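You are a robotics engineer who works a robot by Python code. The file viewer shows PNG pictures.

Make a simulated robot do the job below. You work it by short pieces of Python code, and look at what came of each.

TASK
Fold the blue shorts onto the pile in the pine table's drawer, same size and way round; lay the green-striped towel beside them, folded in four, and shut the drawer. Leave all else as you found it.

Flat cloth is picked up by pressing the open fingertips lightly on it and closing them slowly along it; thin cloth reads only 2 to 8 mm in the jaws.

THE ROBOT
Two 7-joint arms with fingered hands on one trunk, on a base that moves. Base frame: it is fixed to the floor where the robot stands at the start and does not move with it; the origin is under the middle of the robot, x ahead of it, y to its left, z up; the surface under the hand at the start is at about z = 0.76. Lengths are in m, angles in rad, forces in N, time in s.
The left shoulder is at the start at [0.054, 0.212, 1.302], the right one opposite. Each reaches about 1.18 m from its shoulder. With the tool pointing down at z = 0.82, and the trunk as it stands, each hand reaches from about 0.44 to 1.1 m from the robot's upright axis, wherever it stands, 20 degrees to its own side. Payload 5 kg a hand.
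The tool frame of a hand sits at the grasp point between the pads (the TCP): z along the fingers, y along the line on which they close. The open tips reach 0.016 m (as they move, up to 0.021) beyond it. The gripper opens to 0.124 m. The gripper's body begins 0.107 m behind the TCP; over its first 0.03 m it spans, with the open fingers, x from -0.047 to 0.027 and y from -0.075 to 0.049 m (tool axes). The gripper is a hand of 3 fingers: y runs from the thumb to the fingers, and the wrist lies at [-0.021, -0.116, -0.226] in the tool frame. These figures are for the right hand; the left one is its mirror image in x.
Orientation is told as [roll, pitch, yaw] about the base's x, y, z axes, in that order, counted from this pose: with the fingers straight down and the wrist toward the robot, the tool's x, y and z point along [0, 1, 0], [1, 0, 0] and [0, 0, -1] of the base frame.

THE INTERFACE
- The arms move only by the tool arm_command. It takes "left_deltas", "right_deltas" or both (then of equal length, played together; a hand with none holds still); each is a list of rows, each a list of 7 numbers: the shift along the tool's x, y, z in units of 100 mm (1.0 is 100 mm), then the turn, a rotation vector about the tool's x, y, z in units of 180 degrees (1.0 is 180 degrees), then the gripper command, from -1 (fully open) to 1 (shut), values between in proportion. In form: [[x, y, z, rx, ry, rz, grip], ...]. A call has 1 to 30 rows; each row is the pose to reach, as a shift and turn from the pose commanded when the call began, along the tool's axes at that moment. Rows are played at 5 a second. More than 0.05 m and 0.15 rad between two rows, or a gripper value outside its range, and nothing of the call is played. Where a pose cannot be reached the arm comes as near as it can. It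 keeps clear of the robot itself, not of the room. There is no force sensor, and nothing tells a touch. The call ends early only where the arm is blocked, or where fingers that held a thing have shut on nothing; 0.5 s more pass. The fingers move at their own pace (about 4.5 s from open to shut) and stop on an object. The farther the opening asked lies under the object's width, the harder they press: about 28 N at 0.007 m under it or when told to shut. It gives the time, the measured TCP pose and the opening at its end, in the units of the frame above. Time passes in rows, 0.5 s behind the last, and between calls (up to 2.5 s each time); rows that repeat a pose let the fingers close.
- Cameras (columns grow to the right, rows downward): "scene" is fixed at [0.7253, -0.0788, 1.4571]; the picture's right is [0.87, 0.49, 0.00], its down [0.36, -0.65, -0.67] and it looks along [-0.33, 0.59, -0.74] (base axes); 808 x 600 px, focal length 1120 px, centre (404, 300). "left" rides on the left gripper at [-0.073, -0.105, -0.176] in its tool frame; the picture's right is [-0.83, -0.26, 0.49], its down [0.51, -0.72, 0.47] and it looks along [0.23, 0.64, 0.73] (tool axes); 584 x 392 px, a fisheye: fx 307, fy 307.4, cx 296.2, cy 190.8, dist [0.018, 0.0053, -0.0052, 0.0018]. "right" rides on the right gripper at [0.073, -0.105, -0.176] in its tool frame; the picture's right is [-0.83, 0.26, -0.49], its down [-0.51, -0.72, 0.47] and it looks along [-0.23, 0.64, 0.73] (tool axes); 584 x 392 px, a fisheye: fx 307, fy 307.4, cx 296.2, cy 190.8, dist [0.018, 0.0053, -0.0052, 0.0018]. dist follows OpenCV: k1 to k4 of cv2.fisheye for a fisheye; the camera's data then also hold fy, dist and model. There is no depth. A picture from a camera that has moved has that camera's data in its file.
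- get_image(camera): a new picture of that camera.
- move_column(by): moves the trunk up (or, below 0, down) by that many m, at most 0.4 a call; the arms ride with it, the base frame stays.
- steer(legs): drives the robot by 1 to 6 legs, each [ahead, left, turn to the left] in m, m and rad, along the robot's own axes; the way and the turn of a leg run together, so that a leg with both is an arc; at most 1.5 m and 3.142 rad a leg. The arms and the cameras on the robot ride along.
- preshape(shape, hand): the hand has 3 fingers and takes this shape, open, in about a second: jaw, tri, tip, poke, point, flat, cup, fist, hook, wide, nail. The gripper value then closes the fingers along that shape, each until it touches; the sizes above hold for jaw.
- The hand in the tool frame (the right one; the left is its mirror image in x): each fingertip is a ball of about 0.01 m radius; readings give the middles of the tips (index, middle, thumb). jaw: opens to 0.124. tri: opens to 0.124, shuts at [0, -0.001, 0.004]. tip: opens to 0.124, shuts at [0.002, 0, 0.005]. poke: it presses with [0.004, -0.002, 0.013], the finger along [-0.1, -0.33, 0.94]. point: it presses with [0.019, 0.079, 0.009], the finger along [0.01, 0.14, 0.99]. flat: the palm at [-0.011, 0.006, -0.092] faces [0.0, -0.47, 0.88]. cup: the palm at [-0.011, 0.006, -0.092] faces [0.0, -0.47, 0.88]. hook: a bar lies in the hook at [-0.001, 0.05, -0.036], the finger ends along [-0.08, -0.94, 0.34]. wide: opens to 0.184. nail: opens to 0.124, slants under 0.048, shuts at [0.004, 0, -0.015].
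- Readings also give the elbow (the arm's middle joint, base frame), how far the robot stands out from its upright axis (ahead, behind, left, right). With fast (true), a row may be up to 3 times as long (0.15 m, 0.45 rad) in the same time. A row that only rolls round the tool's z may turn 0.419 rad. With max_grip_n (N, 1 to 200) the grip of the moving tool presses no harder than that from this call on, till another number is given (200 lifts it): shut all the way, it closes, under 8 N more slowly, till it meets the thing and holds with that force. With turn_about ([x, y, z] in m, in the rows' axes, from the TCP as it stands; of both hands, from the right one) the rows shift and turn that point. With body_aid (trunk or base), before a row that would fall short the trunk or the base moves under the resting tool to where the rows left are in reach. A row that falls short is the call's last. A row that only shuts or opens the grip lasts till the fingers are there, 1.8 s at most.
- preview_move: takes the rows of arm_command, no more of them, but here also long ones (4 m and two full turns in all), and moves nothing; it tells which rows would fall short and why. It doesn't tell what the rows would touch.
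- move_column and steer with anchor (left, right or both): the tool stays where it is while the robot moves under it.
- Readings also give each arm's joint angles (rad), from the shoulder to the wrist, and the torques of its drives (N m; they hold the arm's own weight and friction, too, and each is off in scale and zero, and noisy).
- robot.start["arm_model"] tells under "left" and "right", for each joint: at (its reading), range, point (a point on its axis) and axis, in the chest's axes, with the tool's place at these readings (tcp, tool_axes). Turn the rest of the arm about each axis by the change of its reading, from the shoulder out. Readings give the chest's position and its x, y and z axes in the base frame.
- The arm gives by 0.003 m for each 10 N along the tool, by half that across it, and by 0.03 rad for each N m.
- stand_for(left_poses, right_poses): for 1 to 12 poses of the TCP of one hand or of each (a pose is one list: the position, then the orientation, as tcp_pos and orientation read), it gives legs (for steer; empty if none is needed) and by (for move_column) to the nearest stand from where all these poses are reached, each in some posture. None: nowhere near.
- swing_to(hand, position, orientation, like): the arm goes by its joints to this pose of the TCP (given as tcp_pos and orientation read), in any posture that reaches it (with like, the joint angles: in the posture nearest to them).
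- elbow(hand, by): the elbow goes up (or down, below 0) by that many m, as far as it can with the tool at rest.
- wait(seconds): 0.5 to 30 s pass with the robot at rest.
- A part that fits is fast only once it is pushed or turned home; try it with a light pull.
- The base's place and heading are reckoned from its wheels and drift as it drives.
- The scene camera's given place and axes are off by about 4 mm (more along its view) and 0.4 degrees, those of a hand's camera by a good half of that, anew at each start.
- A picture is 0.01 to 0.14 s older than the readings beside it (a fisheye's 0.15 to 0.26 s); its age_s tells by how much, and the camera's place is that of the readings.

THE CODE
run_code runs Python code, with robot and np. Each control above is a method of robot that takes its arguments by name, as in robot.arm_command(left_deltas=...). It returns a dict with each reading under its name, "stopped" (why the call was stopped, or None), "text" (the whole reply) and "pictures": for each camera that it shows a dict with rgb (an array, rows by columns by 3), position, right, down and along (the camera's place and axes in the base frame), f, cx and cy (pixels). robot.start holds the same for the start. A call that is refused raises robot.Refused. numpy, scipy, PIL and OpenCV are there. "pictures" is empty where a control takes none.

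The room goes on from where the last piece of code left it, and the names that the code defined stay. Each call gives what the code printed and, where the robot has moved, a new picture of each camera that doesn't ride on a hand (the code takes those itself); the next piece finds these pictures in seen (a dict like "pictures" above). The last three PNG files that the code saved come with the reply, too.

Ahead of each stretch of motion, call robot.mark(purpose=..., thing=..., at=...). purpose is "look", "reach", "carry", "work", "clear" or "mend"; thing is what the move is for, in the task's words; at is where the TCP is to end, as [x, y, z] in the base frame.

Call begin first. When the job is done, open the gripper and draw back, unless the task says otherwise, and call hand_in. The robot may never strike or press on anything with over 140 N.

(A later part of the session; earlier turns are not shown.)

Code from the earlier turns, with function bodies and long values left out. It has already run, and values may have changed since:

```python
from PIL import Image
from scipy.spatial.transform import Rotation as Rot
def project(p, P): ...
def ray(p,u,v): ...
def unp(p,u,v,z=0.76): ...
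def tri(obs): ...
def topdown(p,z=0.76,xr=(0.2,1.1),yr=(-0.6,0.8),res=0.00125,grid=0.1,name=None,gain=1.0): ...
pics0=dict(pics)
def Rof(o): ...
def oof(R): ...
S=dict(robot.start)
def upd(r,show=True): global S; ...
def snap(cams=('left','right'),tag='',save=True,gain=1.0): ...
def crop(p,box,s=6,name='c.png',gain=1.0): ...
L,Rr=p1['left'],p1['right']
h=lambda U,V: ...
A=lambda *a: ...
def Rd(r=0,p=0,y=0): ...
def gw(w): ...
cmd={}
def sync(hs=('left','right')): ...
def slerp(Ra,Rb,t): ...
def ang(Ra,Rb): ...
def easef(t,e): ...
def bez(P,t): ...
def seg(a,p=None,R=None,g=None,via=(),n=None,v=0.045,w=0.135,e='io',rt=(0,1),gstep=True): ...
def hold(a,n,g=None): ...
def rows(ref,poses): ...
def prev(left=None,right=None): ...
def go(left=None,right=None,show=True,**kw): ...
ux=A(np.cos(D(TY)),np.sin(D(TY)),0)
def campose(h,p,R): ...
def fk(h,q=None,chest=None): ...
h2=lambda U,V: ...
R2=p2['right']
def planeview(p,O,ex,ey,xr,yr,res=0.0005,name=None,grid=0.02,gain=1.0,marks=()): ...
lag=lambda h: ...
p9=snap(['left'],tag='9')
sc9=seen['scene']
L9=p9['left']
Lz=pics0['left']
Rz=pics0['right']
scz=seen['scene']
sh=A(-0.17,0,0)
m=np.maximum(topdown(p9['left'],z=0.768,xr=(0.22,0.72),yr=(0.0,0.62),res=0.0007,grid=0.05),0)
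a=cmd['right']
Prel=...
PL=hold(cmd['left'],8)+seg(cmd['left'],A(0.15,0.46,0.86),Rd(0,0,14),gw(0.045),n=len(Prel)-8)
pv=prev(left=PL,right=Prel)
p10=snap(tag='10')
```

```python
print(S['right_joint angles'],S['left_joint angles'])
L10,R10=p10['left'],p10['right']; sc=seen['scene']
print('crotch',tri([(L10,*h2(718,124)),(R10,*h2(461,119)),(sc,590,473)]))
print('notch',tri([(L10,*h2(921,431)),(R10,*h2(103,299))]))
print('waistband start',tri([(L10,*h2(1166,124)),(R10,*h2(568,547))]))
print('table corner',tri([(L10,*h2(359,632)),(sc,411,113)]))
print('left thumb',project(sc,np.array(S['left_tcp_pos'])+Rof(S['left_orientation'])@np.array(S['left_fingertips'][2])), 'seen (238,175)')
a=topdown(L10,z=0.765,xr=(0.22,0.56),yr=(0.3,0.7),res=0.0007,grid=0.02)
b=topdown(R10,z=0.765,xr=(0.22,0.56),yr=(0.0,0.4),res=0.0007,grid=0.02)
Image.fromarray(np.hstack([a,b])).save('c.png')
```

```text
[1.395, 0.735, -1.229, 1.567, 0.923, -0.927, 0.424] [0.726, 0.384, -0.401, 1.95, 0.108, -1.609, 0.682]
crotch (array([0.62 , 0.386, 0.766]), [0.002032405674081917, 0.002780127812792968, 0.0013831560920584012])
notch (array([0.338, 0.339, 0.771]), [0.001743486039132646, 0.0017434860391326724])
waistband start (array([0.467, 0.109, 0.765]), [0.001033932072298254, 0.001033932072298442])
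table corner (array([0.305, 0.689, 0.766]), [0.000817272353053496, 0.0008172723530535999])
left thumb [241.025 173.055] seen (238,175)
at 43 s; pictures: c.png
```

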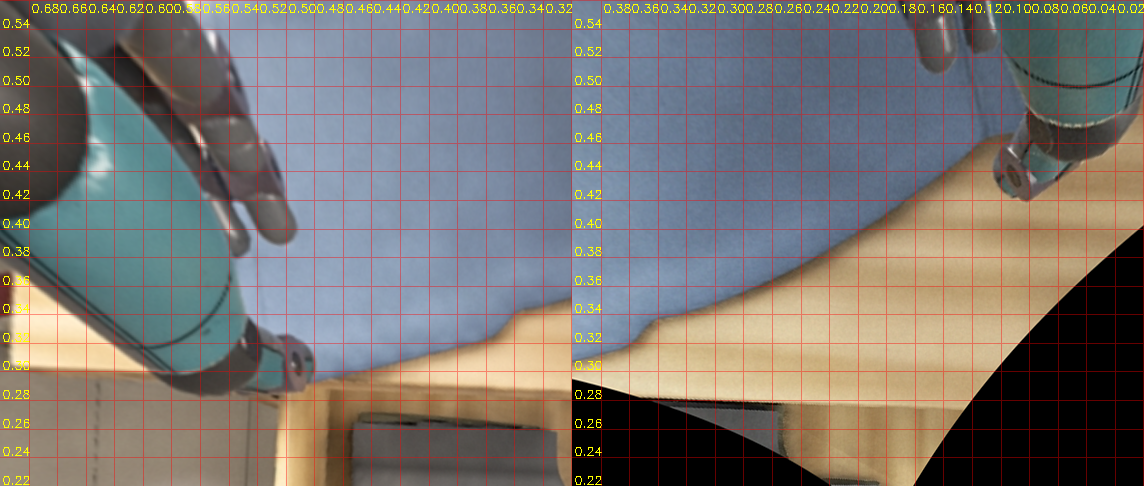

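```python
GL=A(0.326,0.460,0.775); GR=A(0.475,0.139,0.775)
robot.mark(purpose='reach',thing="blue shorts",at=list(GR))
PL=seg(cmd['left'],GL,Rd(0,0,14),via=[GL+A(0,0,0.05)],n=7,e='o')
PR=seg(cmd['right'],GR,Rd(0,0,28),via=[GR+A(0,0,0.06)],n=7,e='o')
r=go(left=PL,right=PR)
def st():
    for h_ in('left','right'):
        print(h_,'lag mm',(lag(h_)*1000).round(1),'rot',Rot.from_matrix(Rof(S[h_+'_orientation'])@cmd[h_][1].T).as_rotvec().round(3),'w',S[h_+'_gripper_width'],S[h_+'_fingertips'],S[h_+'_joint torques'])
st()
```

```text
t 44.9 stopped: None
  left [0.3271, 0.4598, 0.777] [0.0, -0.004, 0.248] w 0.0454 elb [-0.172, 0.642, 0.8812]
  right [0.4756, 0.1389, 0.7757] [0.003, 0.002, 0.484] w 0.0442 elb [0.0202, -0.171, 1.0859]
  base [-0.3953, 0.275, 0.005] chest [-0.3591, 0.2758, 1.3098] trunk [-0.49, 0.073] out [0.95, 0.26, 0.45, 0.54]
left lag mm [ 1.1 -0.2  2. ] rot [ 0.001 -0.004  0.004] w 0.0454 [[-0.0079, 0.0318, 0.0055], [0.0161, 0.0325, 0.0043], [-0.0005, -0.0324, 0.0031]] [26.18, 4.74, 6.07, 10.87, -0.08, 0.52, 0.02]
right lag mm [ 0.6 -0.1  0.7] rot [ 0.002  0.003 -0.005] w 0.0442 [[0.0082, 0.0323, 0.0054], [-0.0148, 0.0326, 0.005], [0.0002, -0.0346, 0.0027]] [39.99, 5.5, 14.27, 8.33, 0.12, 0.54, 0.02]
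at 45 s; pictures: scene
```

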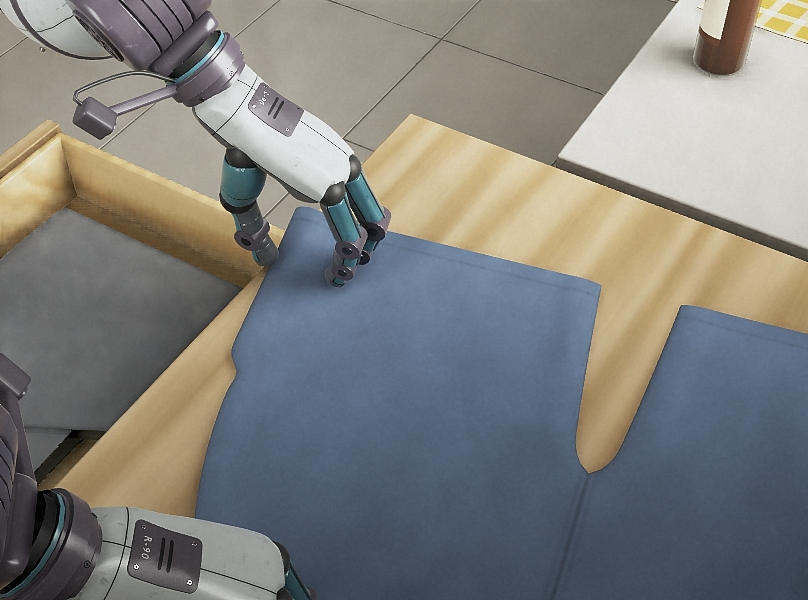

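```python
def closing(a,dz=0,n=10,w0=0.045,shift=(0,0,0)):
    out=[]
    for i in range(1,n+1):
        f=i/n
        out.append((a[0]+A(0,0,dz)+np.asarray(shift)*f,a[1],gw(w0*(1-f)) if i<n else 1.0))
    return out+[out[-1]]*2
r=go(left=closing(cmd['left'],0.0),right=closing(cmd['right'],-0.0025)); st()
robot.mark(purpose='work',thing="blue shorts",at=[0.45,0.139,0.81])
if not r['stopped']:
    r=go(left=seg(cmd['left'],cmd['left'][0]+A(-0.02,0,0.04),n=4,e='i'),right=seg(cmd['right'],cmd['right'][0]+A(-0.025,0,0.035),n=4,e='i')); st()
p11=snap(tag='11')
```

```text
t 49.6 stopped: None
  left [0.3262, 0.46, 0.7771] [-0.004, -0.002, 0.248] w 0.0046 elb [-0.172, 0.643, 0.8809]
  right [0.4763, 0.1395, 0.7745] [0.002, -0.004, 0.485] w 0.0066 elb [0.019, -0.1703, 1.0849]
  base [-0.3953, 0.275, 0.005] chest [-0.3591, 0.276, 1.3097] trunk [-0.49, 0.073] out [0.94, 0.26, 0.46, 0.54]
left lag mm [0.2 0.  2.1] rot [-0.003 -0.003  0.004] w 0.0046 [[-0.011, 0.0109, 0.0052], [0.0153, 0.008, 0.0033], [-0.0025, -0.0062, 0.0009]] [26.27, 4.9, 7.76, 11.1, -0.11, 0.74, 0.28]
right lag mm [1.3 0.5 2. ] rot [ 0.004 -0.003 -0.004] w 0.0066 [[0.0101, 0.0106, 0.0041], [-0.015, 0.0114, 0.0026], [0.0014, -0.0074, 0.0011]] [38.54, 5.75, 12.0, 8.87, 0.08, -0.01, 0.07]
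t 51.8 stopped: None
  left [0.306, 0.4603, 0.814] [-0.002, 0.002, 0.248] w 0.0042 elb [-0.174, 0.653, 0.883]
  right [0.4504, 0.1386, 0.8073] [0.002, 0.0, 0.485] w 0.0032 elb [0.007, -0.1969, 1.0939]
  base [-0.3952, 0.275, 0.005] chest [-0.3577, 0.2758, 1.3089] trunk [-0.49, 0.073] out [0.91, 0.26, 0.46, 0.57]
left lag mm [ 0.   0.3 -1. ] rot [-0.002  0.001  0.004] w 0.0042 [[-0.012, 0.0105, 0.0051], [0.0165, 0.0075, 0.002], [-0.0028, -0.0056, 0.0025]] [30.7, 6.57, 9.05, 12.61, -0.84, 1.1, 0.14]
right lag mm [ 0.4 -0.4 -0.2] rot [ 0.002  0.001 -0.004] w 0.0032 [[0.0098, 0.0111, 0.0036], [-0.0146, 0.009, 0.0038], [-0.0014, -0.0063, 0.002]] [40.84, 6.07, 16.7, 8.81, -0.15, 0.67, 0.01]
at 52 s; pictures: scene, left11.png, right11.png
```

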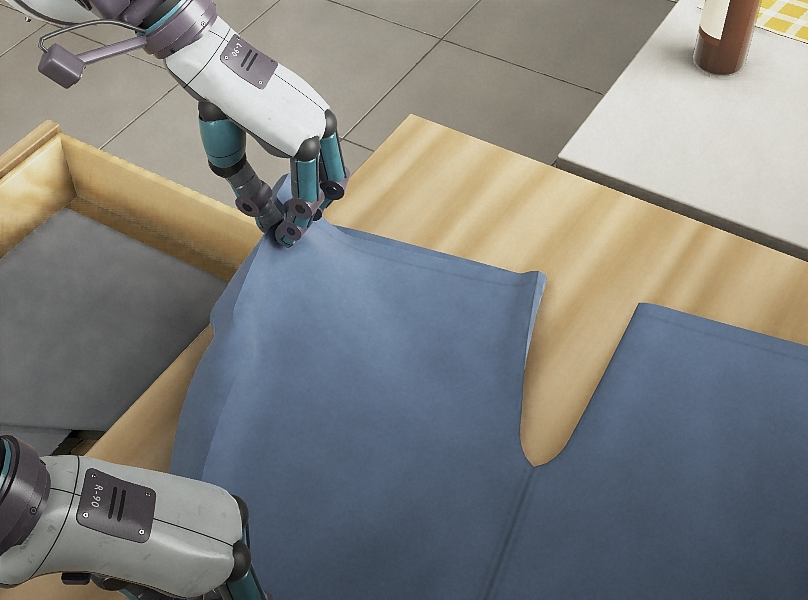

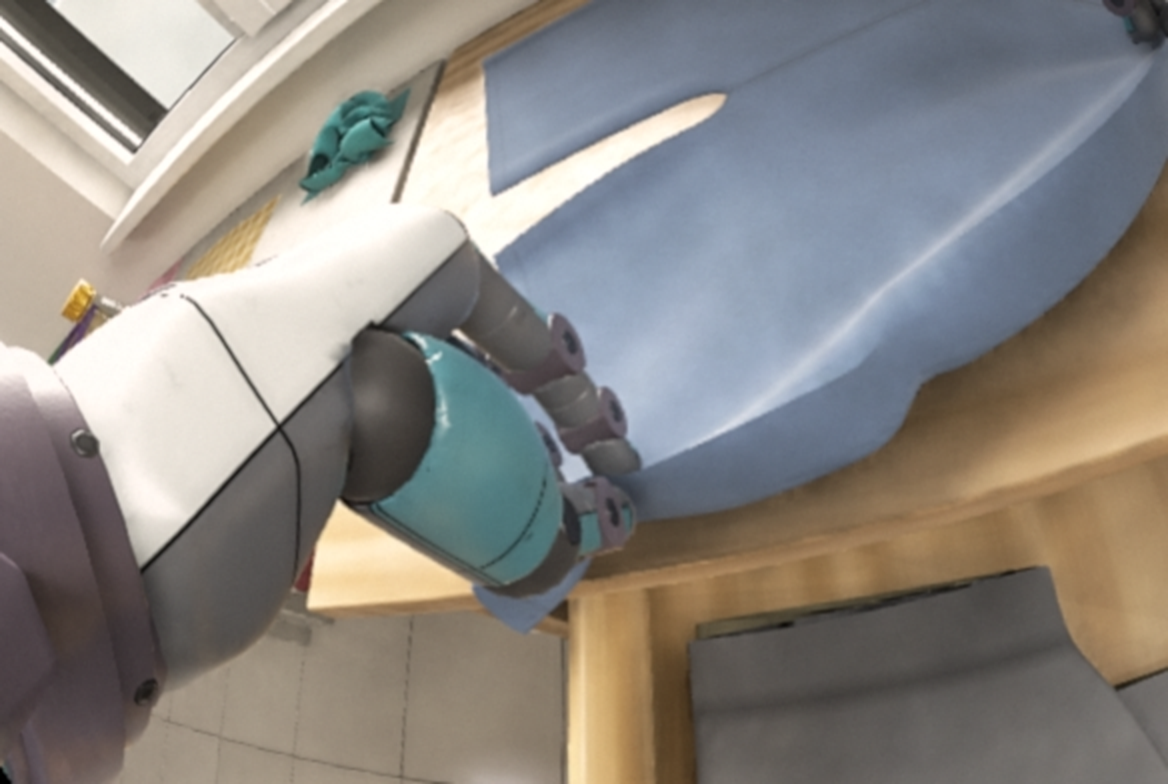

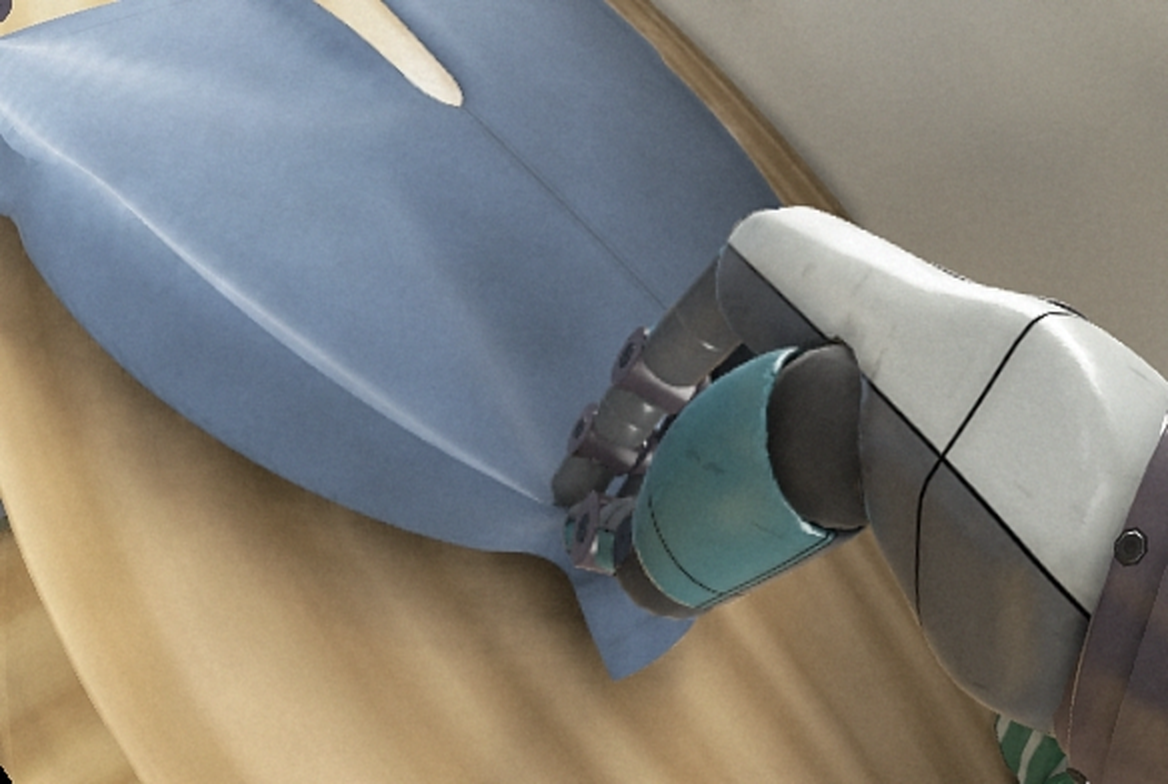

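```python
sc=seen['scene']; print('crotch',unp(sc,536,466,0.764))
TL=A(0.115,0.485,0.935); TR=A(0.15,0.147,0.86)
robot.mark(purpose='work',thing="blue shorts",at=list(TR))
PL=seg(cmd['left'],TL,Rd(0,0,4),via=[A(0.2,0.47,0.86)],n=14)
PR=seg(cmd['right'],TR,Rd(0,-5,16),via=[A(0.28,0.143,0.82)],n=14)
pv=prev(left=PL,right=PR)
if 'every row' in pv['text']:
    r=go(left=PL,right=PR); st()
    p12=snap(tag='12')
```

```text
crotch [0.584 0.373 0.764]
every row is in reach
left fingertips at the last pose, as now bent (base frame): [[0.127, 0.474, 0.93], [0.122, 0.502, 0.932], [0.11, 0.482, 0.933]]
right fingertips at the last pose, as now bent (base frame): [[0.157, 0.157, 0.857], [0.164, 0.134, 0.858], [0.146, 0.145, 0.858]]
t 55.9 stopped: None
  left [0.1149, 0.485, 0.934] [0.003, 0.005, 0.072] w 0.004 elb [-0.2659, 0.7391, 0.9008]
  right [0.1506, 0.1467, 0.8603] [-0.002, -0.085, 0.281] w 0.0026 elb [-0.1459, -0.319, 1.0863]
  base [-0.3952, 0.275, 0.005] chest [-0.3575, 0.2758, 1.3094] trunk [-0.49, 0.073] out [0.61, 0.26, 0.55, 0.68]
left lag mm [-0.1  0.  -1. ] rot [0.003 0.005 0.002] w 0.004 [[-0.012, 0.0105, 0.0051], [0.0159, 0.0075, 0.0019], [-0.0028, -0.0061, 0.0003]] [21.01, 10.75, 8.05, 9.84, -0.59, 1.11, 0.19]
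right lag mm [ 0.6 -0.3  0.3] rot [-0.003  0.002  0.002] w 0.0026 [[0.0077, 0.0084, 0.0036], [-0.0154, 0.0084, 0.0029], [-0.001, -0.0054, 0.0002]] [23.3, 11.67, 13.38, 12.02, -1.1, 0.35, -0.01]
at 56 s; pictures: scene, left12.png, right12.png
```

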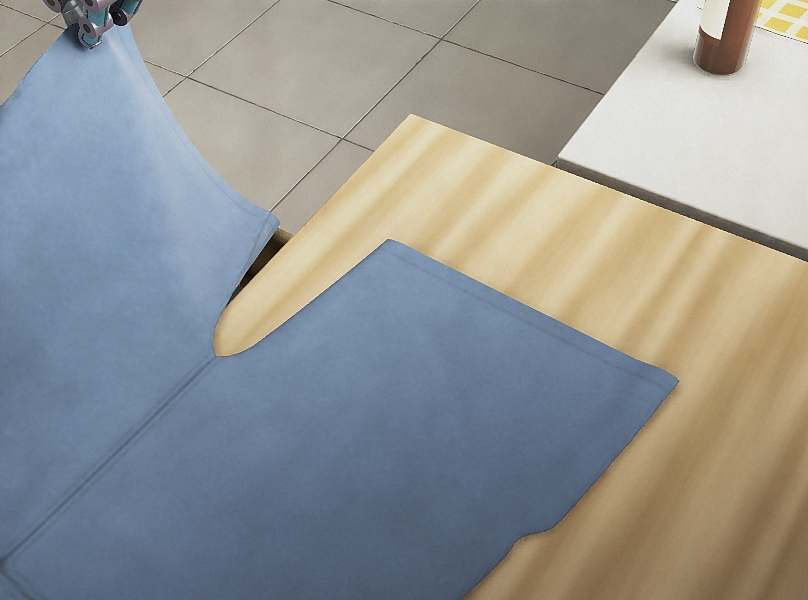

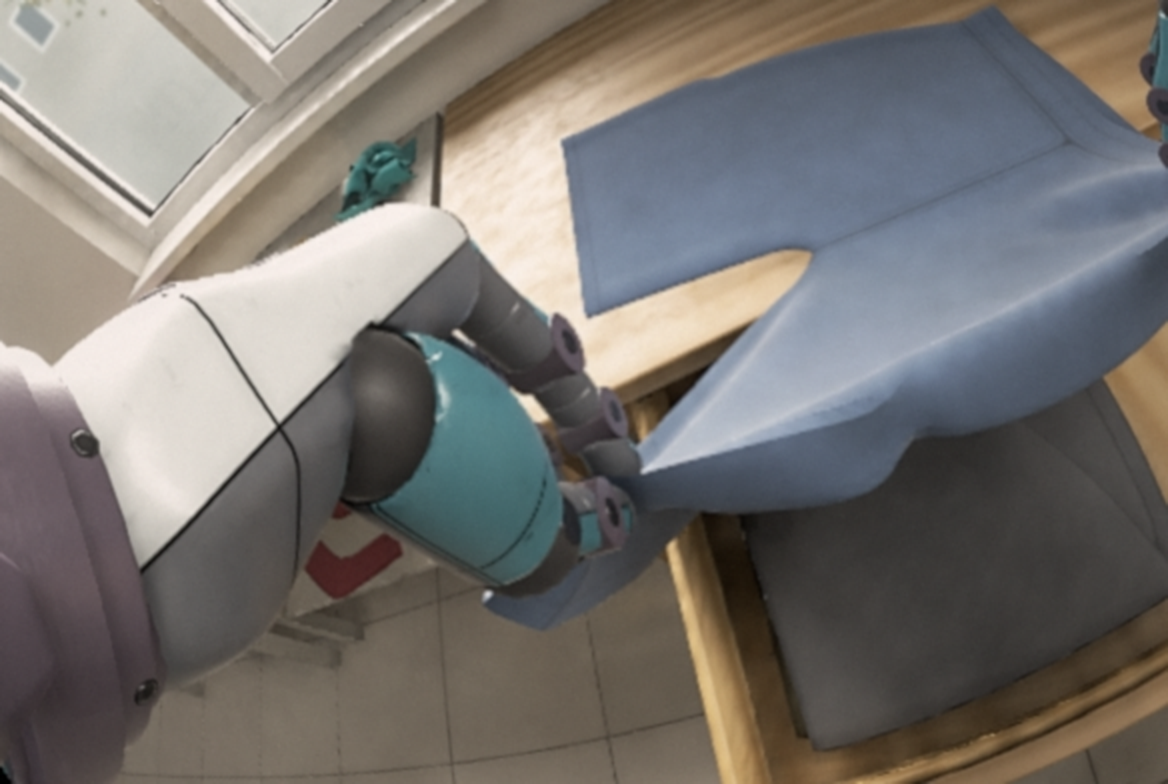

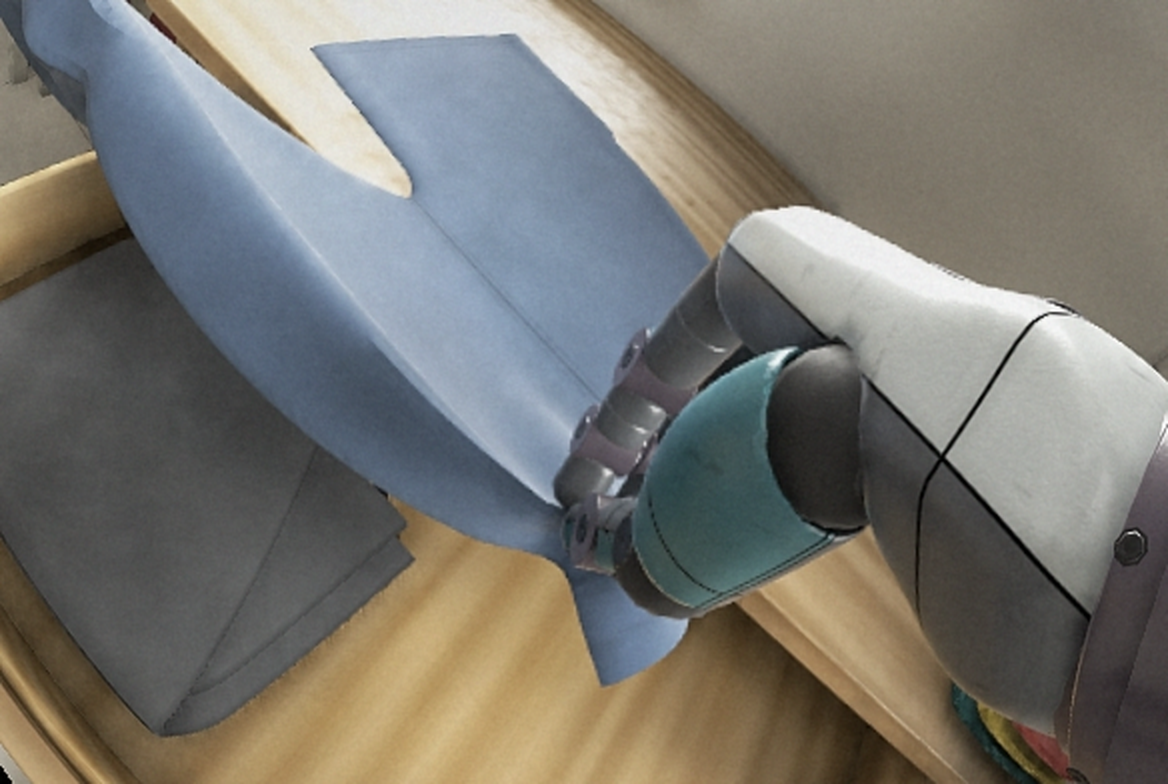

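```python
L12,R12=p12['left'],p12['right']; sc12=seen['scene']
print('crotch',tri([(L12,*h2(811,252)),(R12,*h2(411,196)),(sc12,216,355)]))
print('far hem outer',tri([(L12,*h2(562,140)),(R12,*h2(515,34)),(sc12,679,380)]))
print('far hem inner',tri([(L12,*h2(587,318)),(R12,*h2(310,47)),(sc12,388,239)]))
print('seam top',tri([(L12,*h2(1070,140)),(sc12,3,560)]))
print('far waist',unp(L12,*h2(994,6),0.765),unp(L12,*h2(962,22),0.765))
print('notch',tri([(L12,*h2(915,438)),(R12,*h2(86,80))]))
print('crease@notch',tri([(L12,*h2(880,392)),(R12,*h2(135,30))]))
topdown(L12,z=0.765,xr=(0.15,0.7),yr=(0.0,0.7),res=0.0007,grid=0.05,name='c.png')
crop(L12,(220,180,420,340),s=5,name='d.png',gain=1.3)
crop(sc12,(0,0,320,380),s=2,name='e.png',gain=1.2)
```

```text
crotch (array([0.316, 0.346, 0.765]), [0.0014935893755649609, 0.002377831007438896, 0.001856512134063002])
far hem outer (array([0.648, 0.5  , 0.766]), [0.0033038390352998657, 0.0037879691593412676, 0.001198660567795541])
far hem inner (array([0.37 , 0.529, 0.765]), [0.0021994983120027776, 0.003925103483792513, 0.00240818710661213])
seam top (array([0.295, 0.121, 0.766]), [0.0025840400159496645, 0.002584040015949557])
far waist [0.487 0.032 0.765] [0.485 0.077 0.765]
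notch (array([0.1  , 0.372, 0.896]), [0.0016430351254205274, 0.0016430351254205335])
crease@notch (array([0.119, 0.377, 0.908]), [9.345435456802004e-05, 9.345435456800029e-05])
at 56 s; pictures: c.png, d.png, e.png
```

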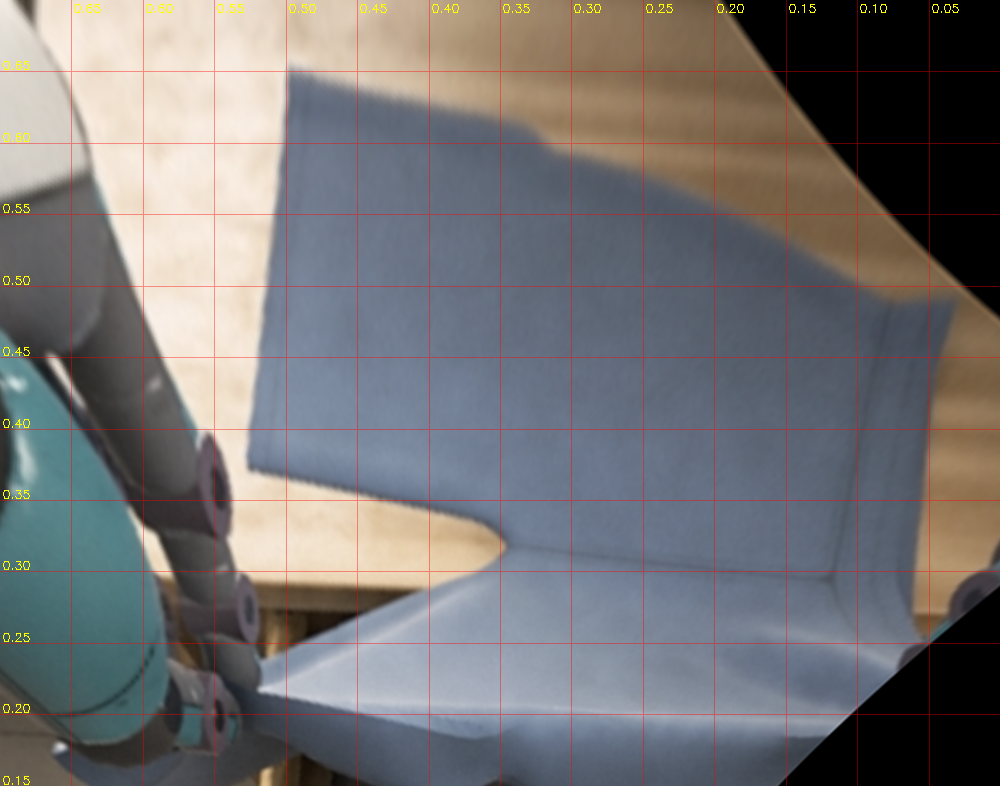

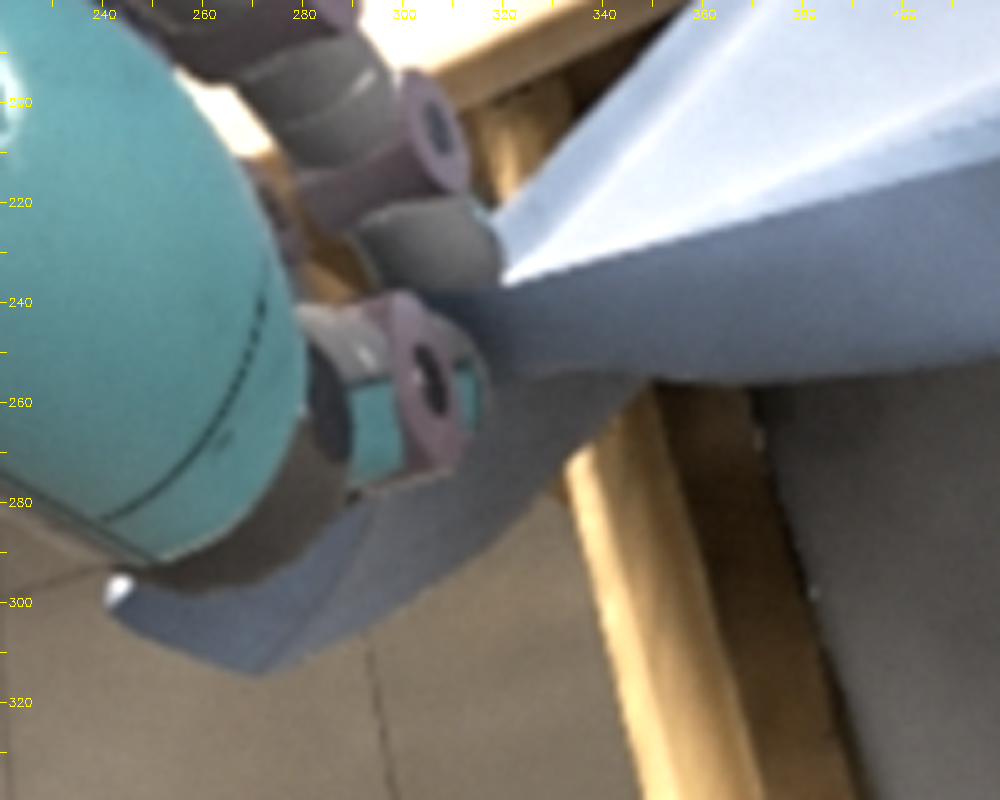

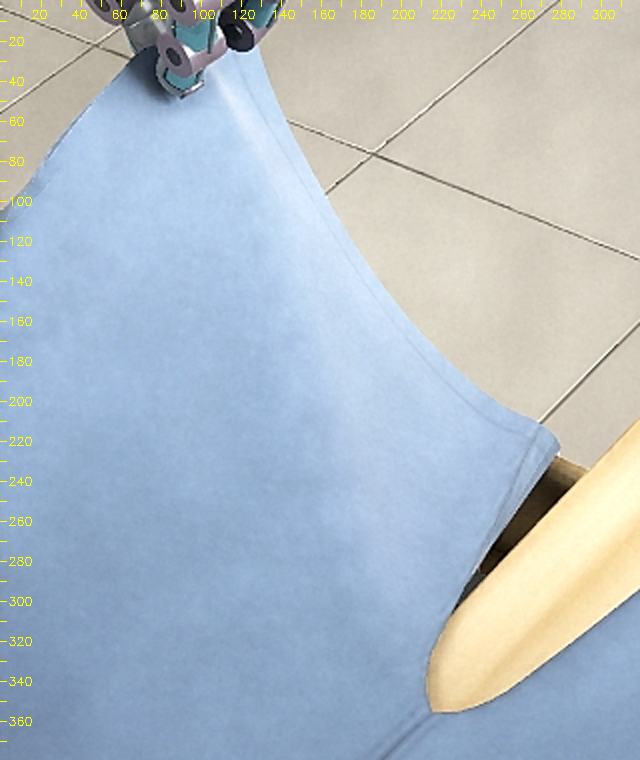

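```python
from scipy.interpolate import CubicSpline
def spl(pts,n,e='io'):
    pts=np.array(pts,float); t=np.r_[0,np.cumsum(np.linalg.norm(np.diff(pts,axis=0),axis=1))]; cs=CubicSpline(t/t[-1],pts,bc_type='natural')
    return lambda f: cs(f)
O=A(0.295,0.121,0.765); es=A(0.093,0.996,0); ed=A(0.996,-0.093,0)
prof=spl([(-0.8,0.58),(-0.45,0.87),(0,0.94),(0.55,0.58),(0.85,0.25),(1.0,0.0)],0)
def flip(h_,s1,r_,R1,n=22,zend=0.79):
    a=cmd[h_]; out=[]
    def P(f):
        d,hh=prof(f); return O+s1*es+d*r_*ed+A(0,0,hh*r_+0.01+(zend-0.775)*f)
    off=a[0]-P(0)
    for i in range(1,n+1):
        f=easef(i/n,'io'); out.append((P(f)+off*max(0,1-f/0.5),slerp(a[1],R1,np.clip((f-0.15)/0.8,0,1)),1.0))
    return out
def Rz_(yaw,pitch=0,roll=0): return Rd(roll,pitch,yaw)
PL=flip('left',0.342,0.275,Rd(0,10,-10)); PR=flip('right',0.002,0.184,Rd(0,22,-20))
print(PL[-1][0],PR[-1][0],max(np.linalg.norm(a[0]-b[0]) for a,b in zip(PL[:-1],PL[1:])),[round(float(np.linalg.norm(a[0]-b[0])),3) for a,b in zip(PL,PR)])
pv=prev(left=PL,right=PR)
if 'every row' in pv['text']:
    robot.mark(purpose='work',thing="blue shorts",at=list(PR[-1][0]))
    r=go(left=PL,right=PR); st()
    p13=snap(tag='13')
```

```text
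[0.601 0.436 0.79 ] [0.478 0.106 0.79 ] 0.03699006763920738 [0.348, 0.349, 0.349, 0.35, 0.35, 0.351, 0.351, 0.351, 0.351, 0.35, 0.349, 0.349, 0.348, 0.348, 0.348, 0.348, 0.349, 0.349, 0.35, 0.351, 0.351, 0.352]
every row is in reach
left fingertips at the last pose, as now bent (base frame): [[0.609, 0.423, 0.782], [0.611, 0.451, 0.786], [0.594, 0.435, 0.789]]
right fingertips at the last pose, as now bent (base frame): [[0.488, 0.111, 0.782], [0.48, 0.088, 0.783], [0.474, 0.107, 0.79]]
t 62.1 stopped: None
  left [0.6014, 0.4366, 0.7893] [-0.002, 0.175, -0.176] w 0.004 elb [0.096, 0.5089, 1.104]
  right [0.479, 0.1053, 0.7895] [0.002, 0.379, -0.346] w 0.0024 elb [0.0551, -0.105, 1.0839]
  base [-0.3953, 0.275, 0.005] chest [-0.358, 0.2758, 1.3091] trunk [-0.49, 0.073] out [1.07, 0.26, 0.31, 0.48]
left lag mm [ 0.7  0.5 -0.7] rot [-0.002  0.001 -0.001] w 0.004 [[-0.012, 0.0105, 0.0051], [0.0159, 0.0075, 0.0019], [-0.0028, -0.0061, 0.0003]] [56.18, -0.95, 3.76, 13.34, 0.29, 1.34, 0.23]
right lag mm [ 0.5 -0.6 -0.5] rot [ 0.    -0.005  0.002] w 0.0024 [[0.0077, 0.0084, 0.0036], [-0.0162, 0.0099, 0.0043], [-0.001, -0.0054, 0.0002]] [45.86, 3.08, 13.1, 10.14, -0.49, 0.19, -0.15]
at 62 s; pictures: scene, left13.png, right13.png
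```

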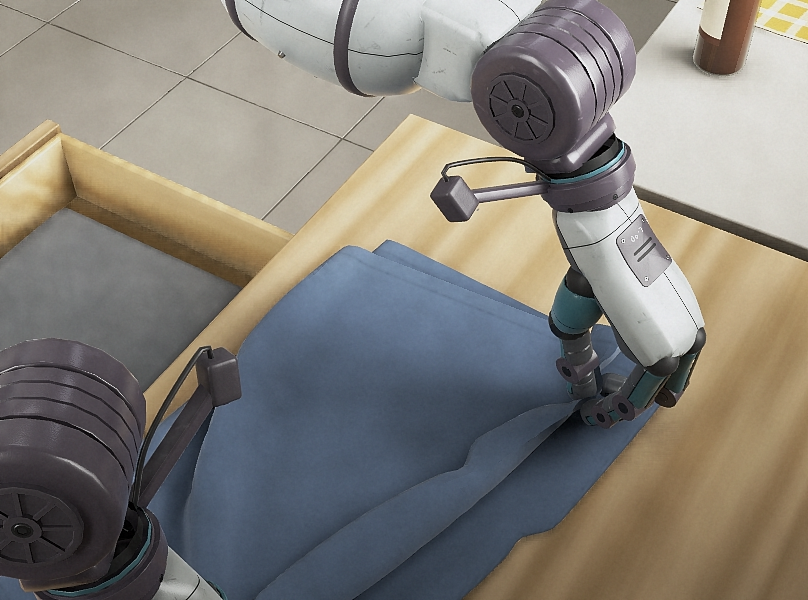

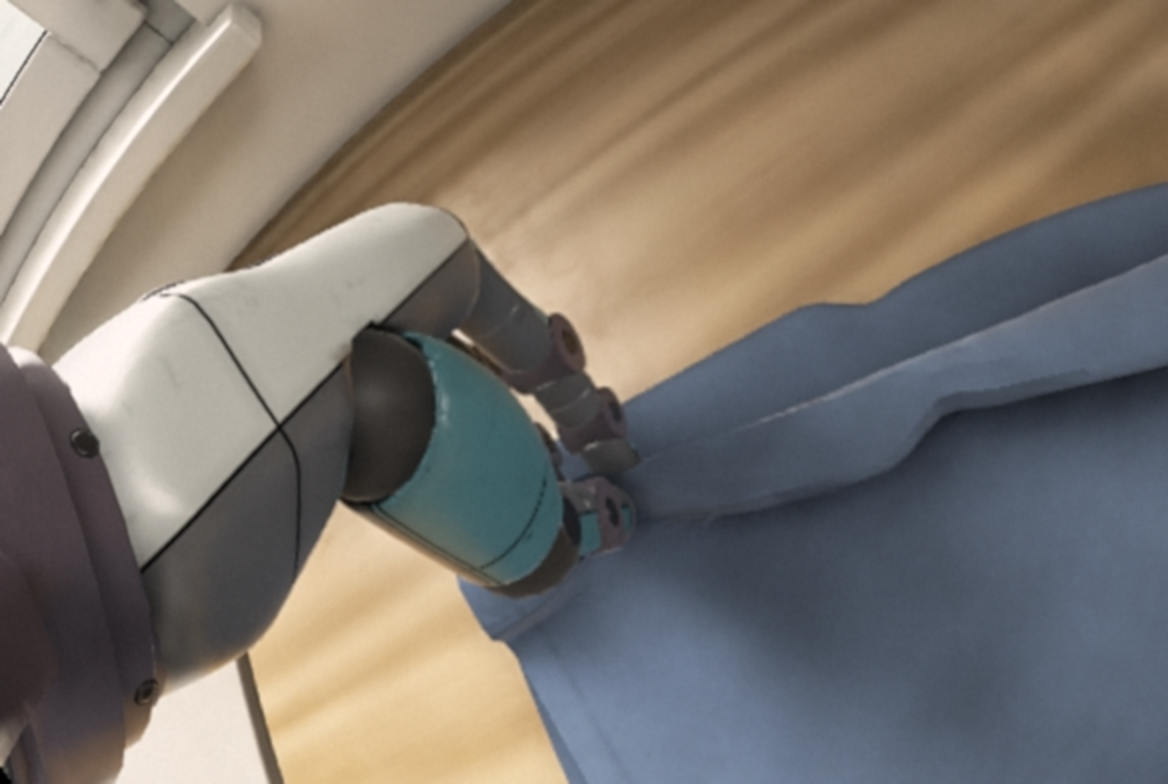

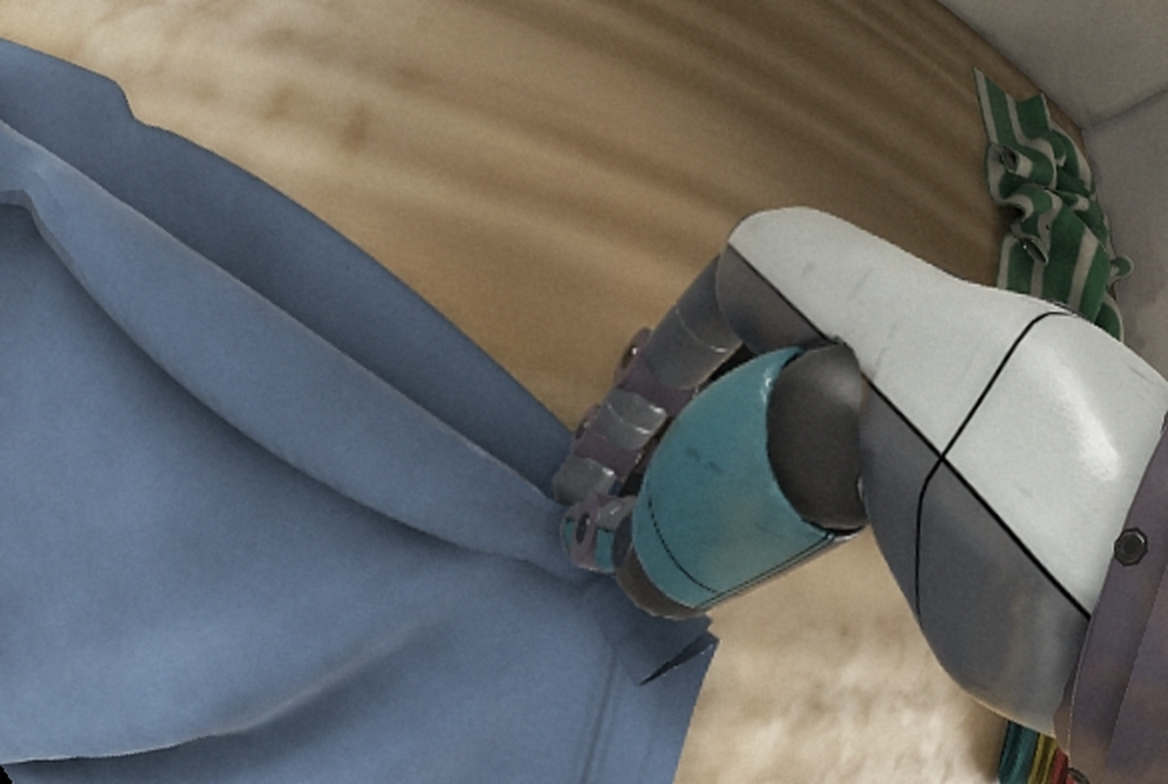

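```python
L13,R13=p13['left'],p13['right']; sc13=seen['scene']
topdown(sc13,z=0.772,xr=(0.2,0.7),yr=(0.0,0.6),res=0.0007,grid=0.05,name='c.png',gain=1.4)
topdown(R13,z=0.772,xr=(0.2,0.95),yr=(-0.5,0.6),res=0.001,grid=0.05,name='d.png',gain=1.3)
crop(R13,(460,20,584,190),s=6,name='e.png',gain=2.0)
```

```text
at 62 s; pictures: c.png, d.png, e.png
```

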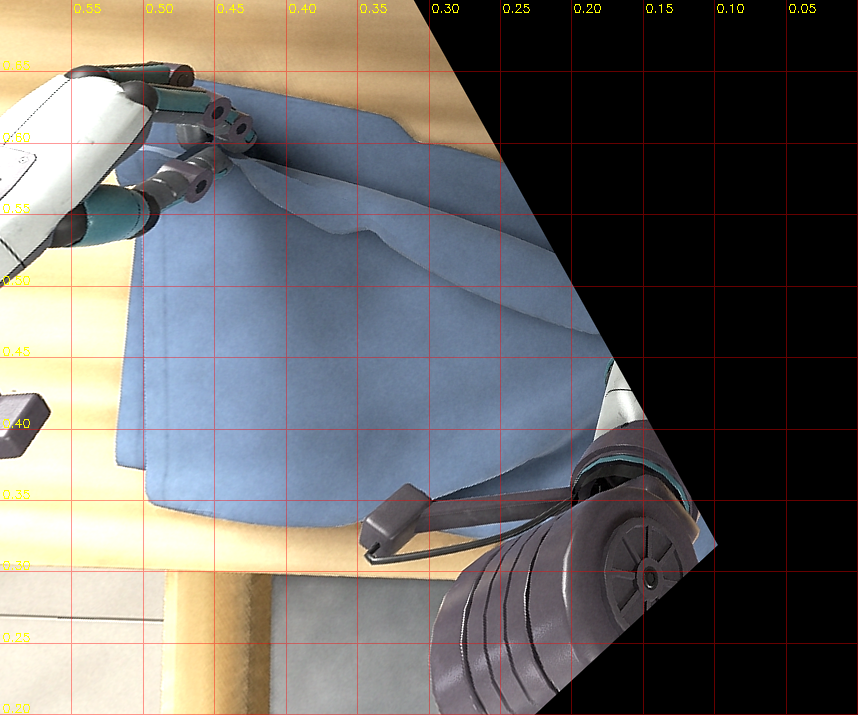

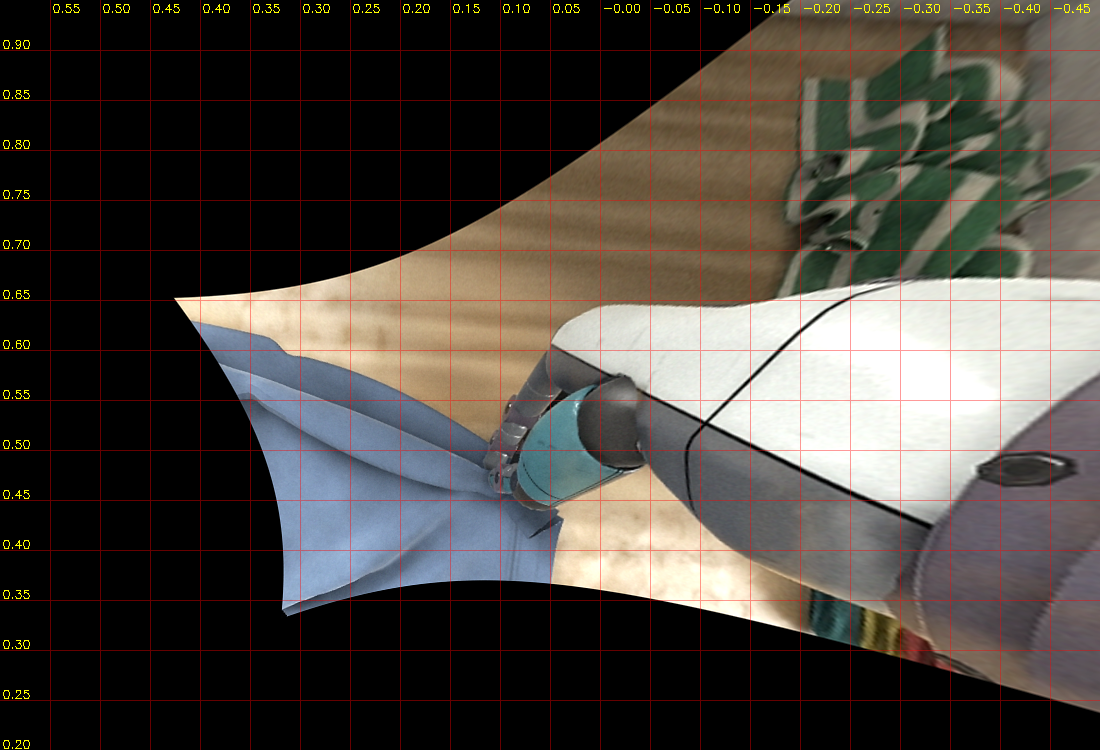

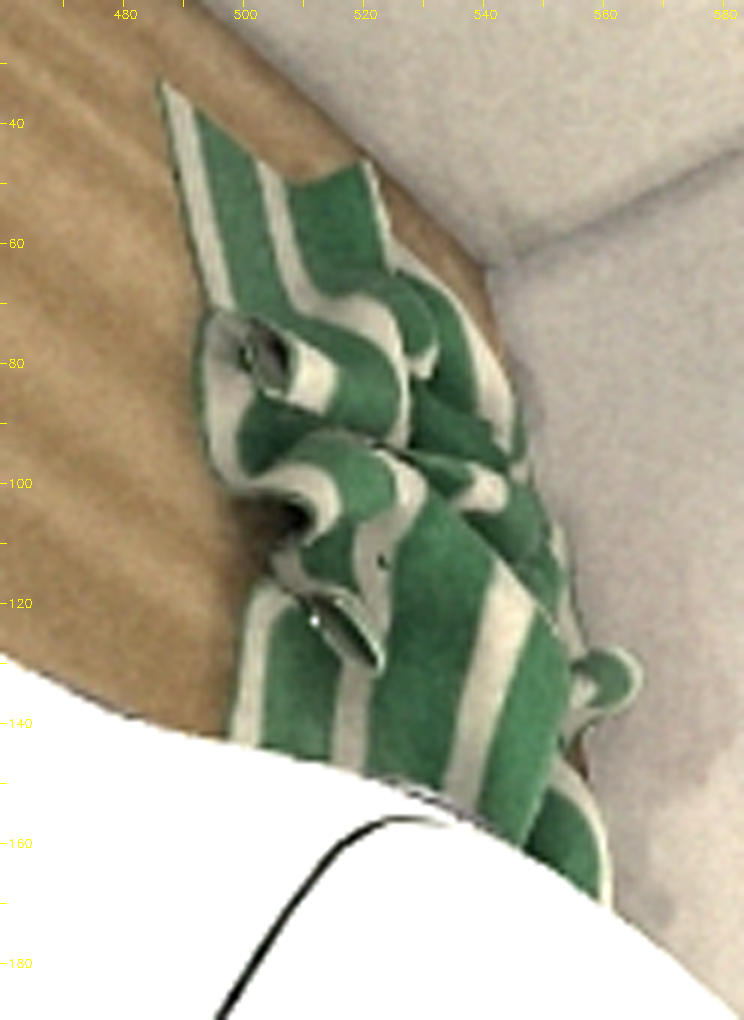

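```python
def sweep(a,d,R1,up):
    out=[(a[0]+0.2*d,a[1],1.0)]
    for i,f in enumerate((0.3,0.45,0.6,0.8,1.0)):
        out.append((a[0]+f*d+A(0,0,0.003*f),slerp(a[1],R1,f),gw(0.03)))
    return out
PL=sweep(cmd['left'],0.05*ed+0.02*es,Rd(0,-5,-10),0); PR=sweep(cmd['right'],0.042*ed,Rd(0,10,-20),0)
PL+=seg(PL[-1],A(0.33,0.42,0.95),Rd(0,0,0),gw(0.045),via=[PL[-1][0]+A(0.0,0,0.13)],n=13)
PR+=seg(PR[-1],A(0.38,0.0,0.90),Rd(0,0,30),gw(0.045),via=[PR[-1][0]+A(0.01,0,0.1)],n=13)
pv=prev(left=PL,right=PR)
if 'every row' in pv['text']:
    robot.mark(purpose='clear',thing="blue shorts",at=list(PR[-1][0]))
    r=go(left=PL,right=PR); st()
    p14=snap(tag='14')
```

```text
every row is in reach
left fingertips at the last pose, as now bent (base frame): [[0.341, 0.408, 0.945], [0.338, 0.436, 0.948], [0.324, 0.417, 0.949]]
right fingertips at the last pose, as now bent (base frame): [[0.384, 0.011, 0.895], [0.397, -0.009, 0.895], [0.377, -0.003, 0.898]]
t 66.7 stopped: None
  left [0.3307, 0.4208, 0.9497] [-0.002, -0.002, -0.004] w 0.0435 elb [-0.0881, 0.656, 0.931]
  right [0.3807, -0.0004, 0.899] [-0.002, 0.0, 0.525] w 0.0451 elb [-0.0849, -0.3111, 1.143]
  base [-0.3953, 0.275, 0.005] chest [-0.3581, 0.2757, 1.3092] trunk [-0.49, 0.073] out [0.86, 0.26, 0.47, 0.68]
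left lag mm [ 0.7  0.8 -0.3] rot [-0.002 -0.002 -0.004] w 0.0435 [[-0.0077, 0.0322, 0.0048], [0.0163, 0.032, 0.0049], [-0.0002, -0.0329, 0.0036]] [35.94, 4.55, 9.89, 10.11, -0.33, 1.28, 0.08]
right lag mm [ 0.7 -0.4 -1. ] rot [-0.002 -0.001  0.001] w 0.0451 [[0.0084, 0.0321, 0.0054], [-0.0157, 0.0325, 0.0044], [0.0, -0.0334, 0.003]] [35.6, 11.08, 16.42, 7.64, 0.1, 0.83, 0.1]
at 67 s; pictures: scene, left14.png, right14.png
```

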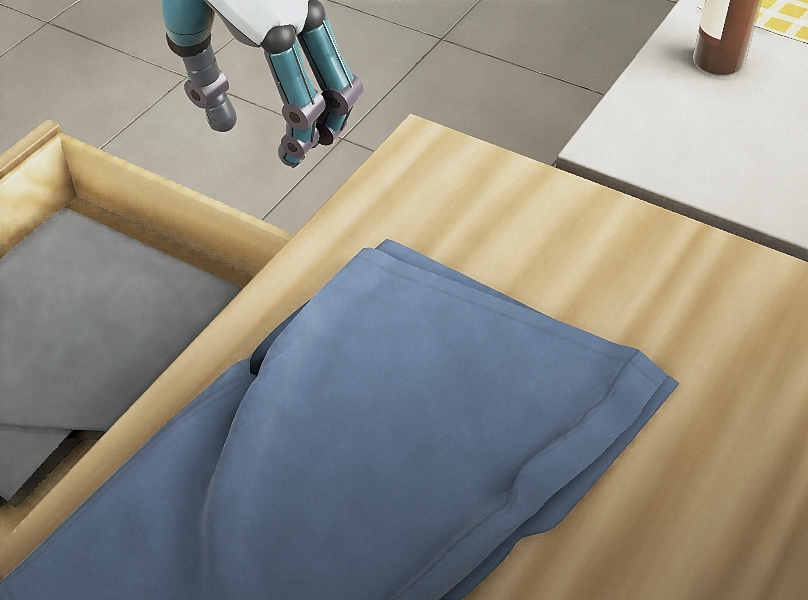

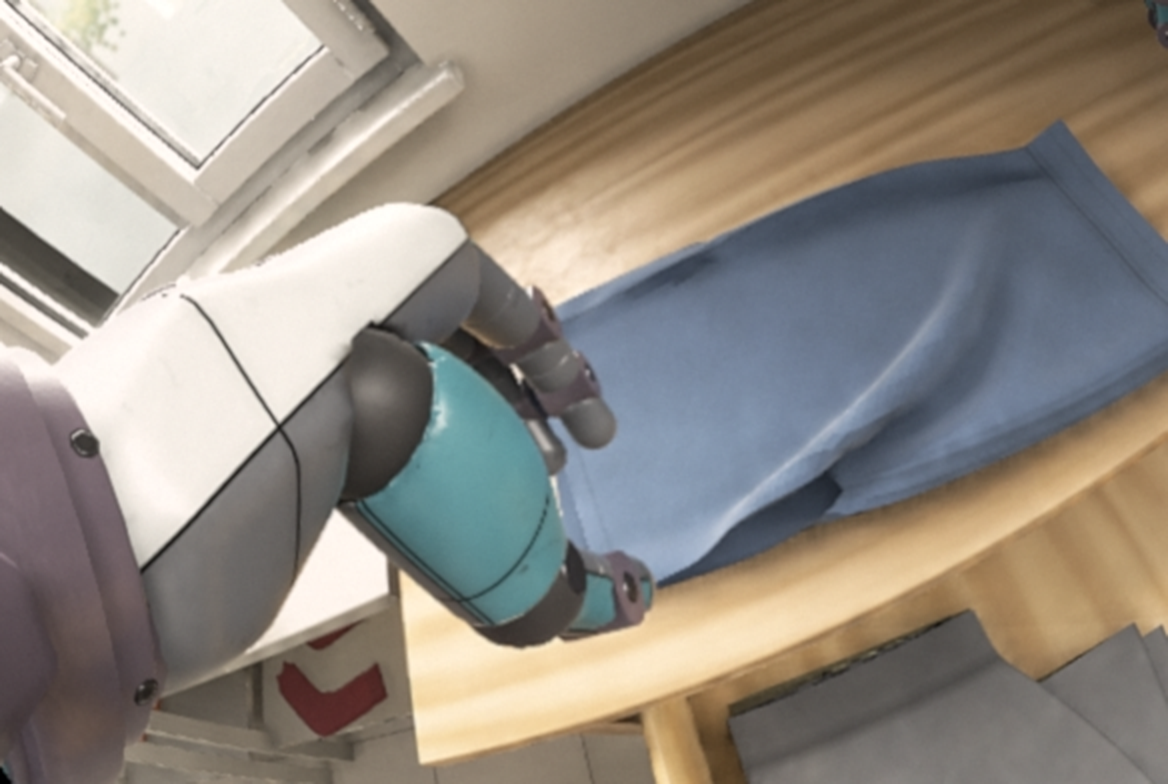

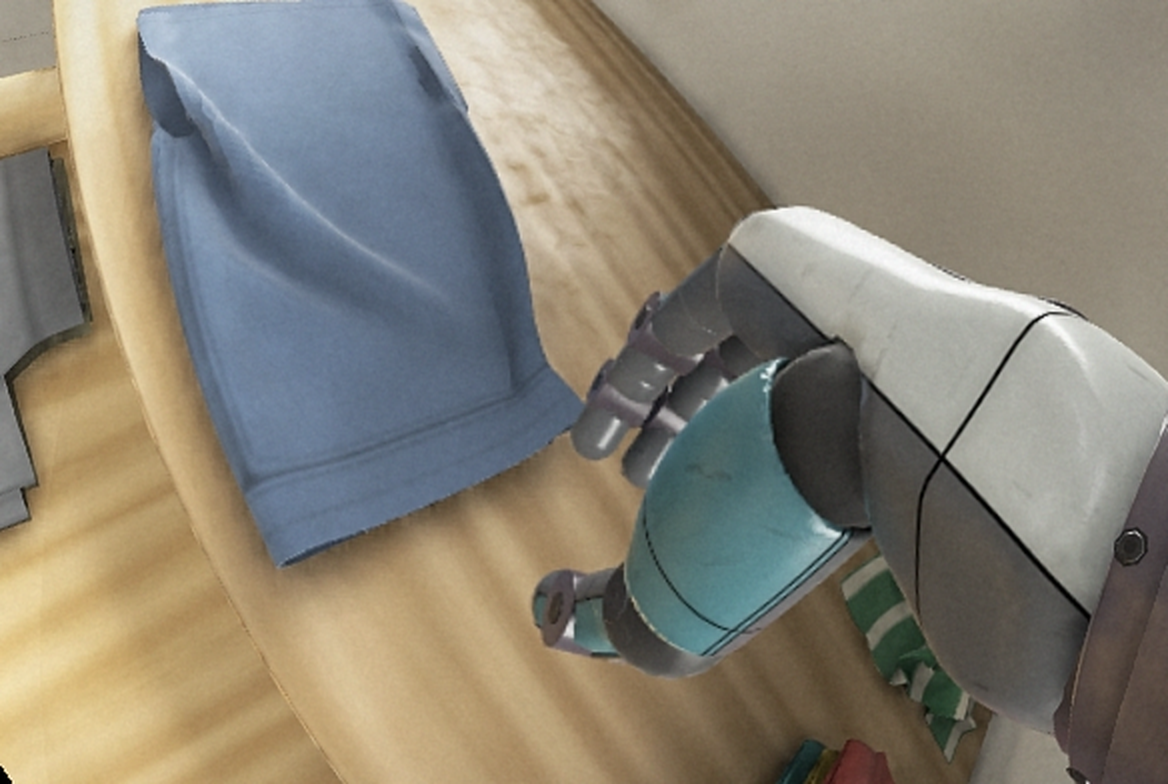

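```python
L14,R14=p14['left'],p14['right']; sc14=seen['scene']
topdown(R14,z=0.772,xr=(0.2,0.7),yr=(-0.05,0.6),res=0.0007,grid=0.05,name='c.png',gain=1.2)
topdown(sc14,z=0.772,xr=(0.2,0.7),yr=(-0.05,0.6),res=0.0007,grid=0.05,name='d.png',gain=1.2)
print('wb near',tri([(R14,*h2(281,566)),(sc14,0,0)][:1]+[(R13,0,0)]) if 0 else [unp(R14,*h2(281,566),z) for z in(0.765,0.775)])
print('wb far',tri([(R14,*h2(584,408)),(L14,*h2(1061,120))]))
print('ruck top',tri([(R14,*h2(160,62)),(L14,*h2(745,515))]))
crop(R14,(100,170,310,300),s=5,name='e.png',gain=1.4)
print(S['right_joint angles'],S['left_joint angles'])
```

```text
wb near [array([0.302, 0.059, 0.765]), array([0.3  , 0.058, 0.775])]
wb far (array([0.489, 0.045, 0.801]), [0.0012415780083946198, 0.0012415780083945215])
ruck top (array([0.358, 0.392, 0.806]), [0.004290104674080722, 0.004290104674080828])
[1.314, 0.969, -1.091, 1.679, 1.147, -0.916, 0.138] [0.892, 0.387, -0.431, 1.965, 0.302, -1.676, 0.524]
at 67 s; pictures: c.png, d.png, e.png
```

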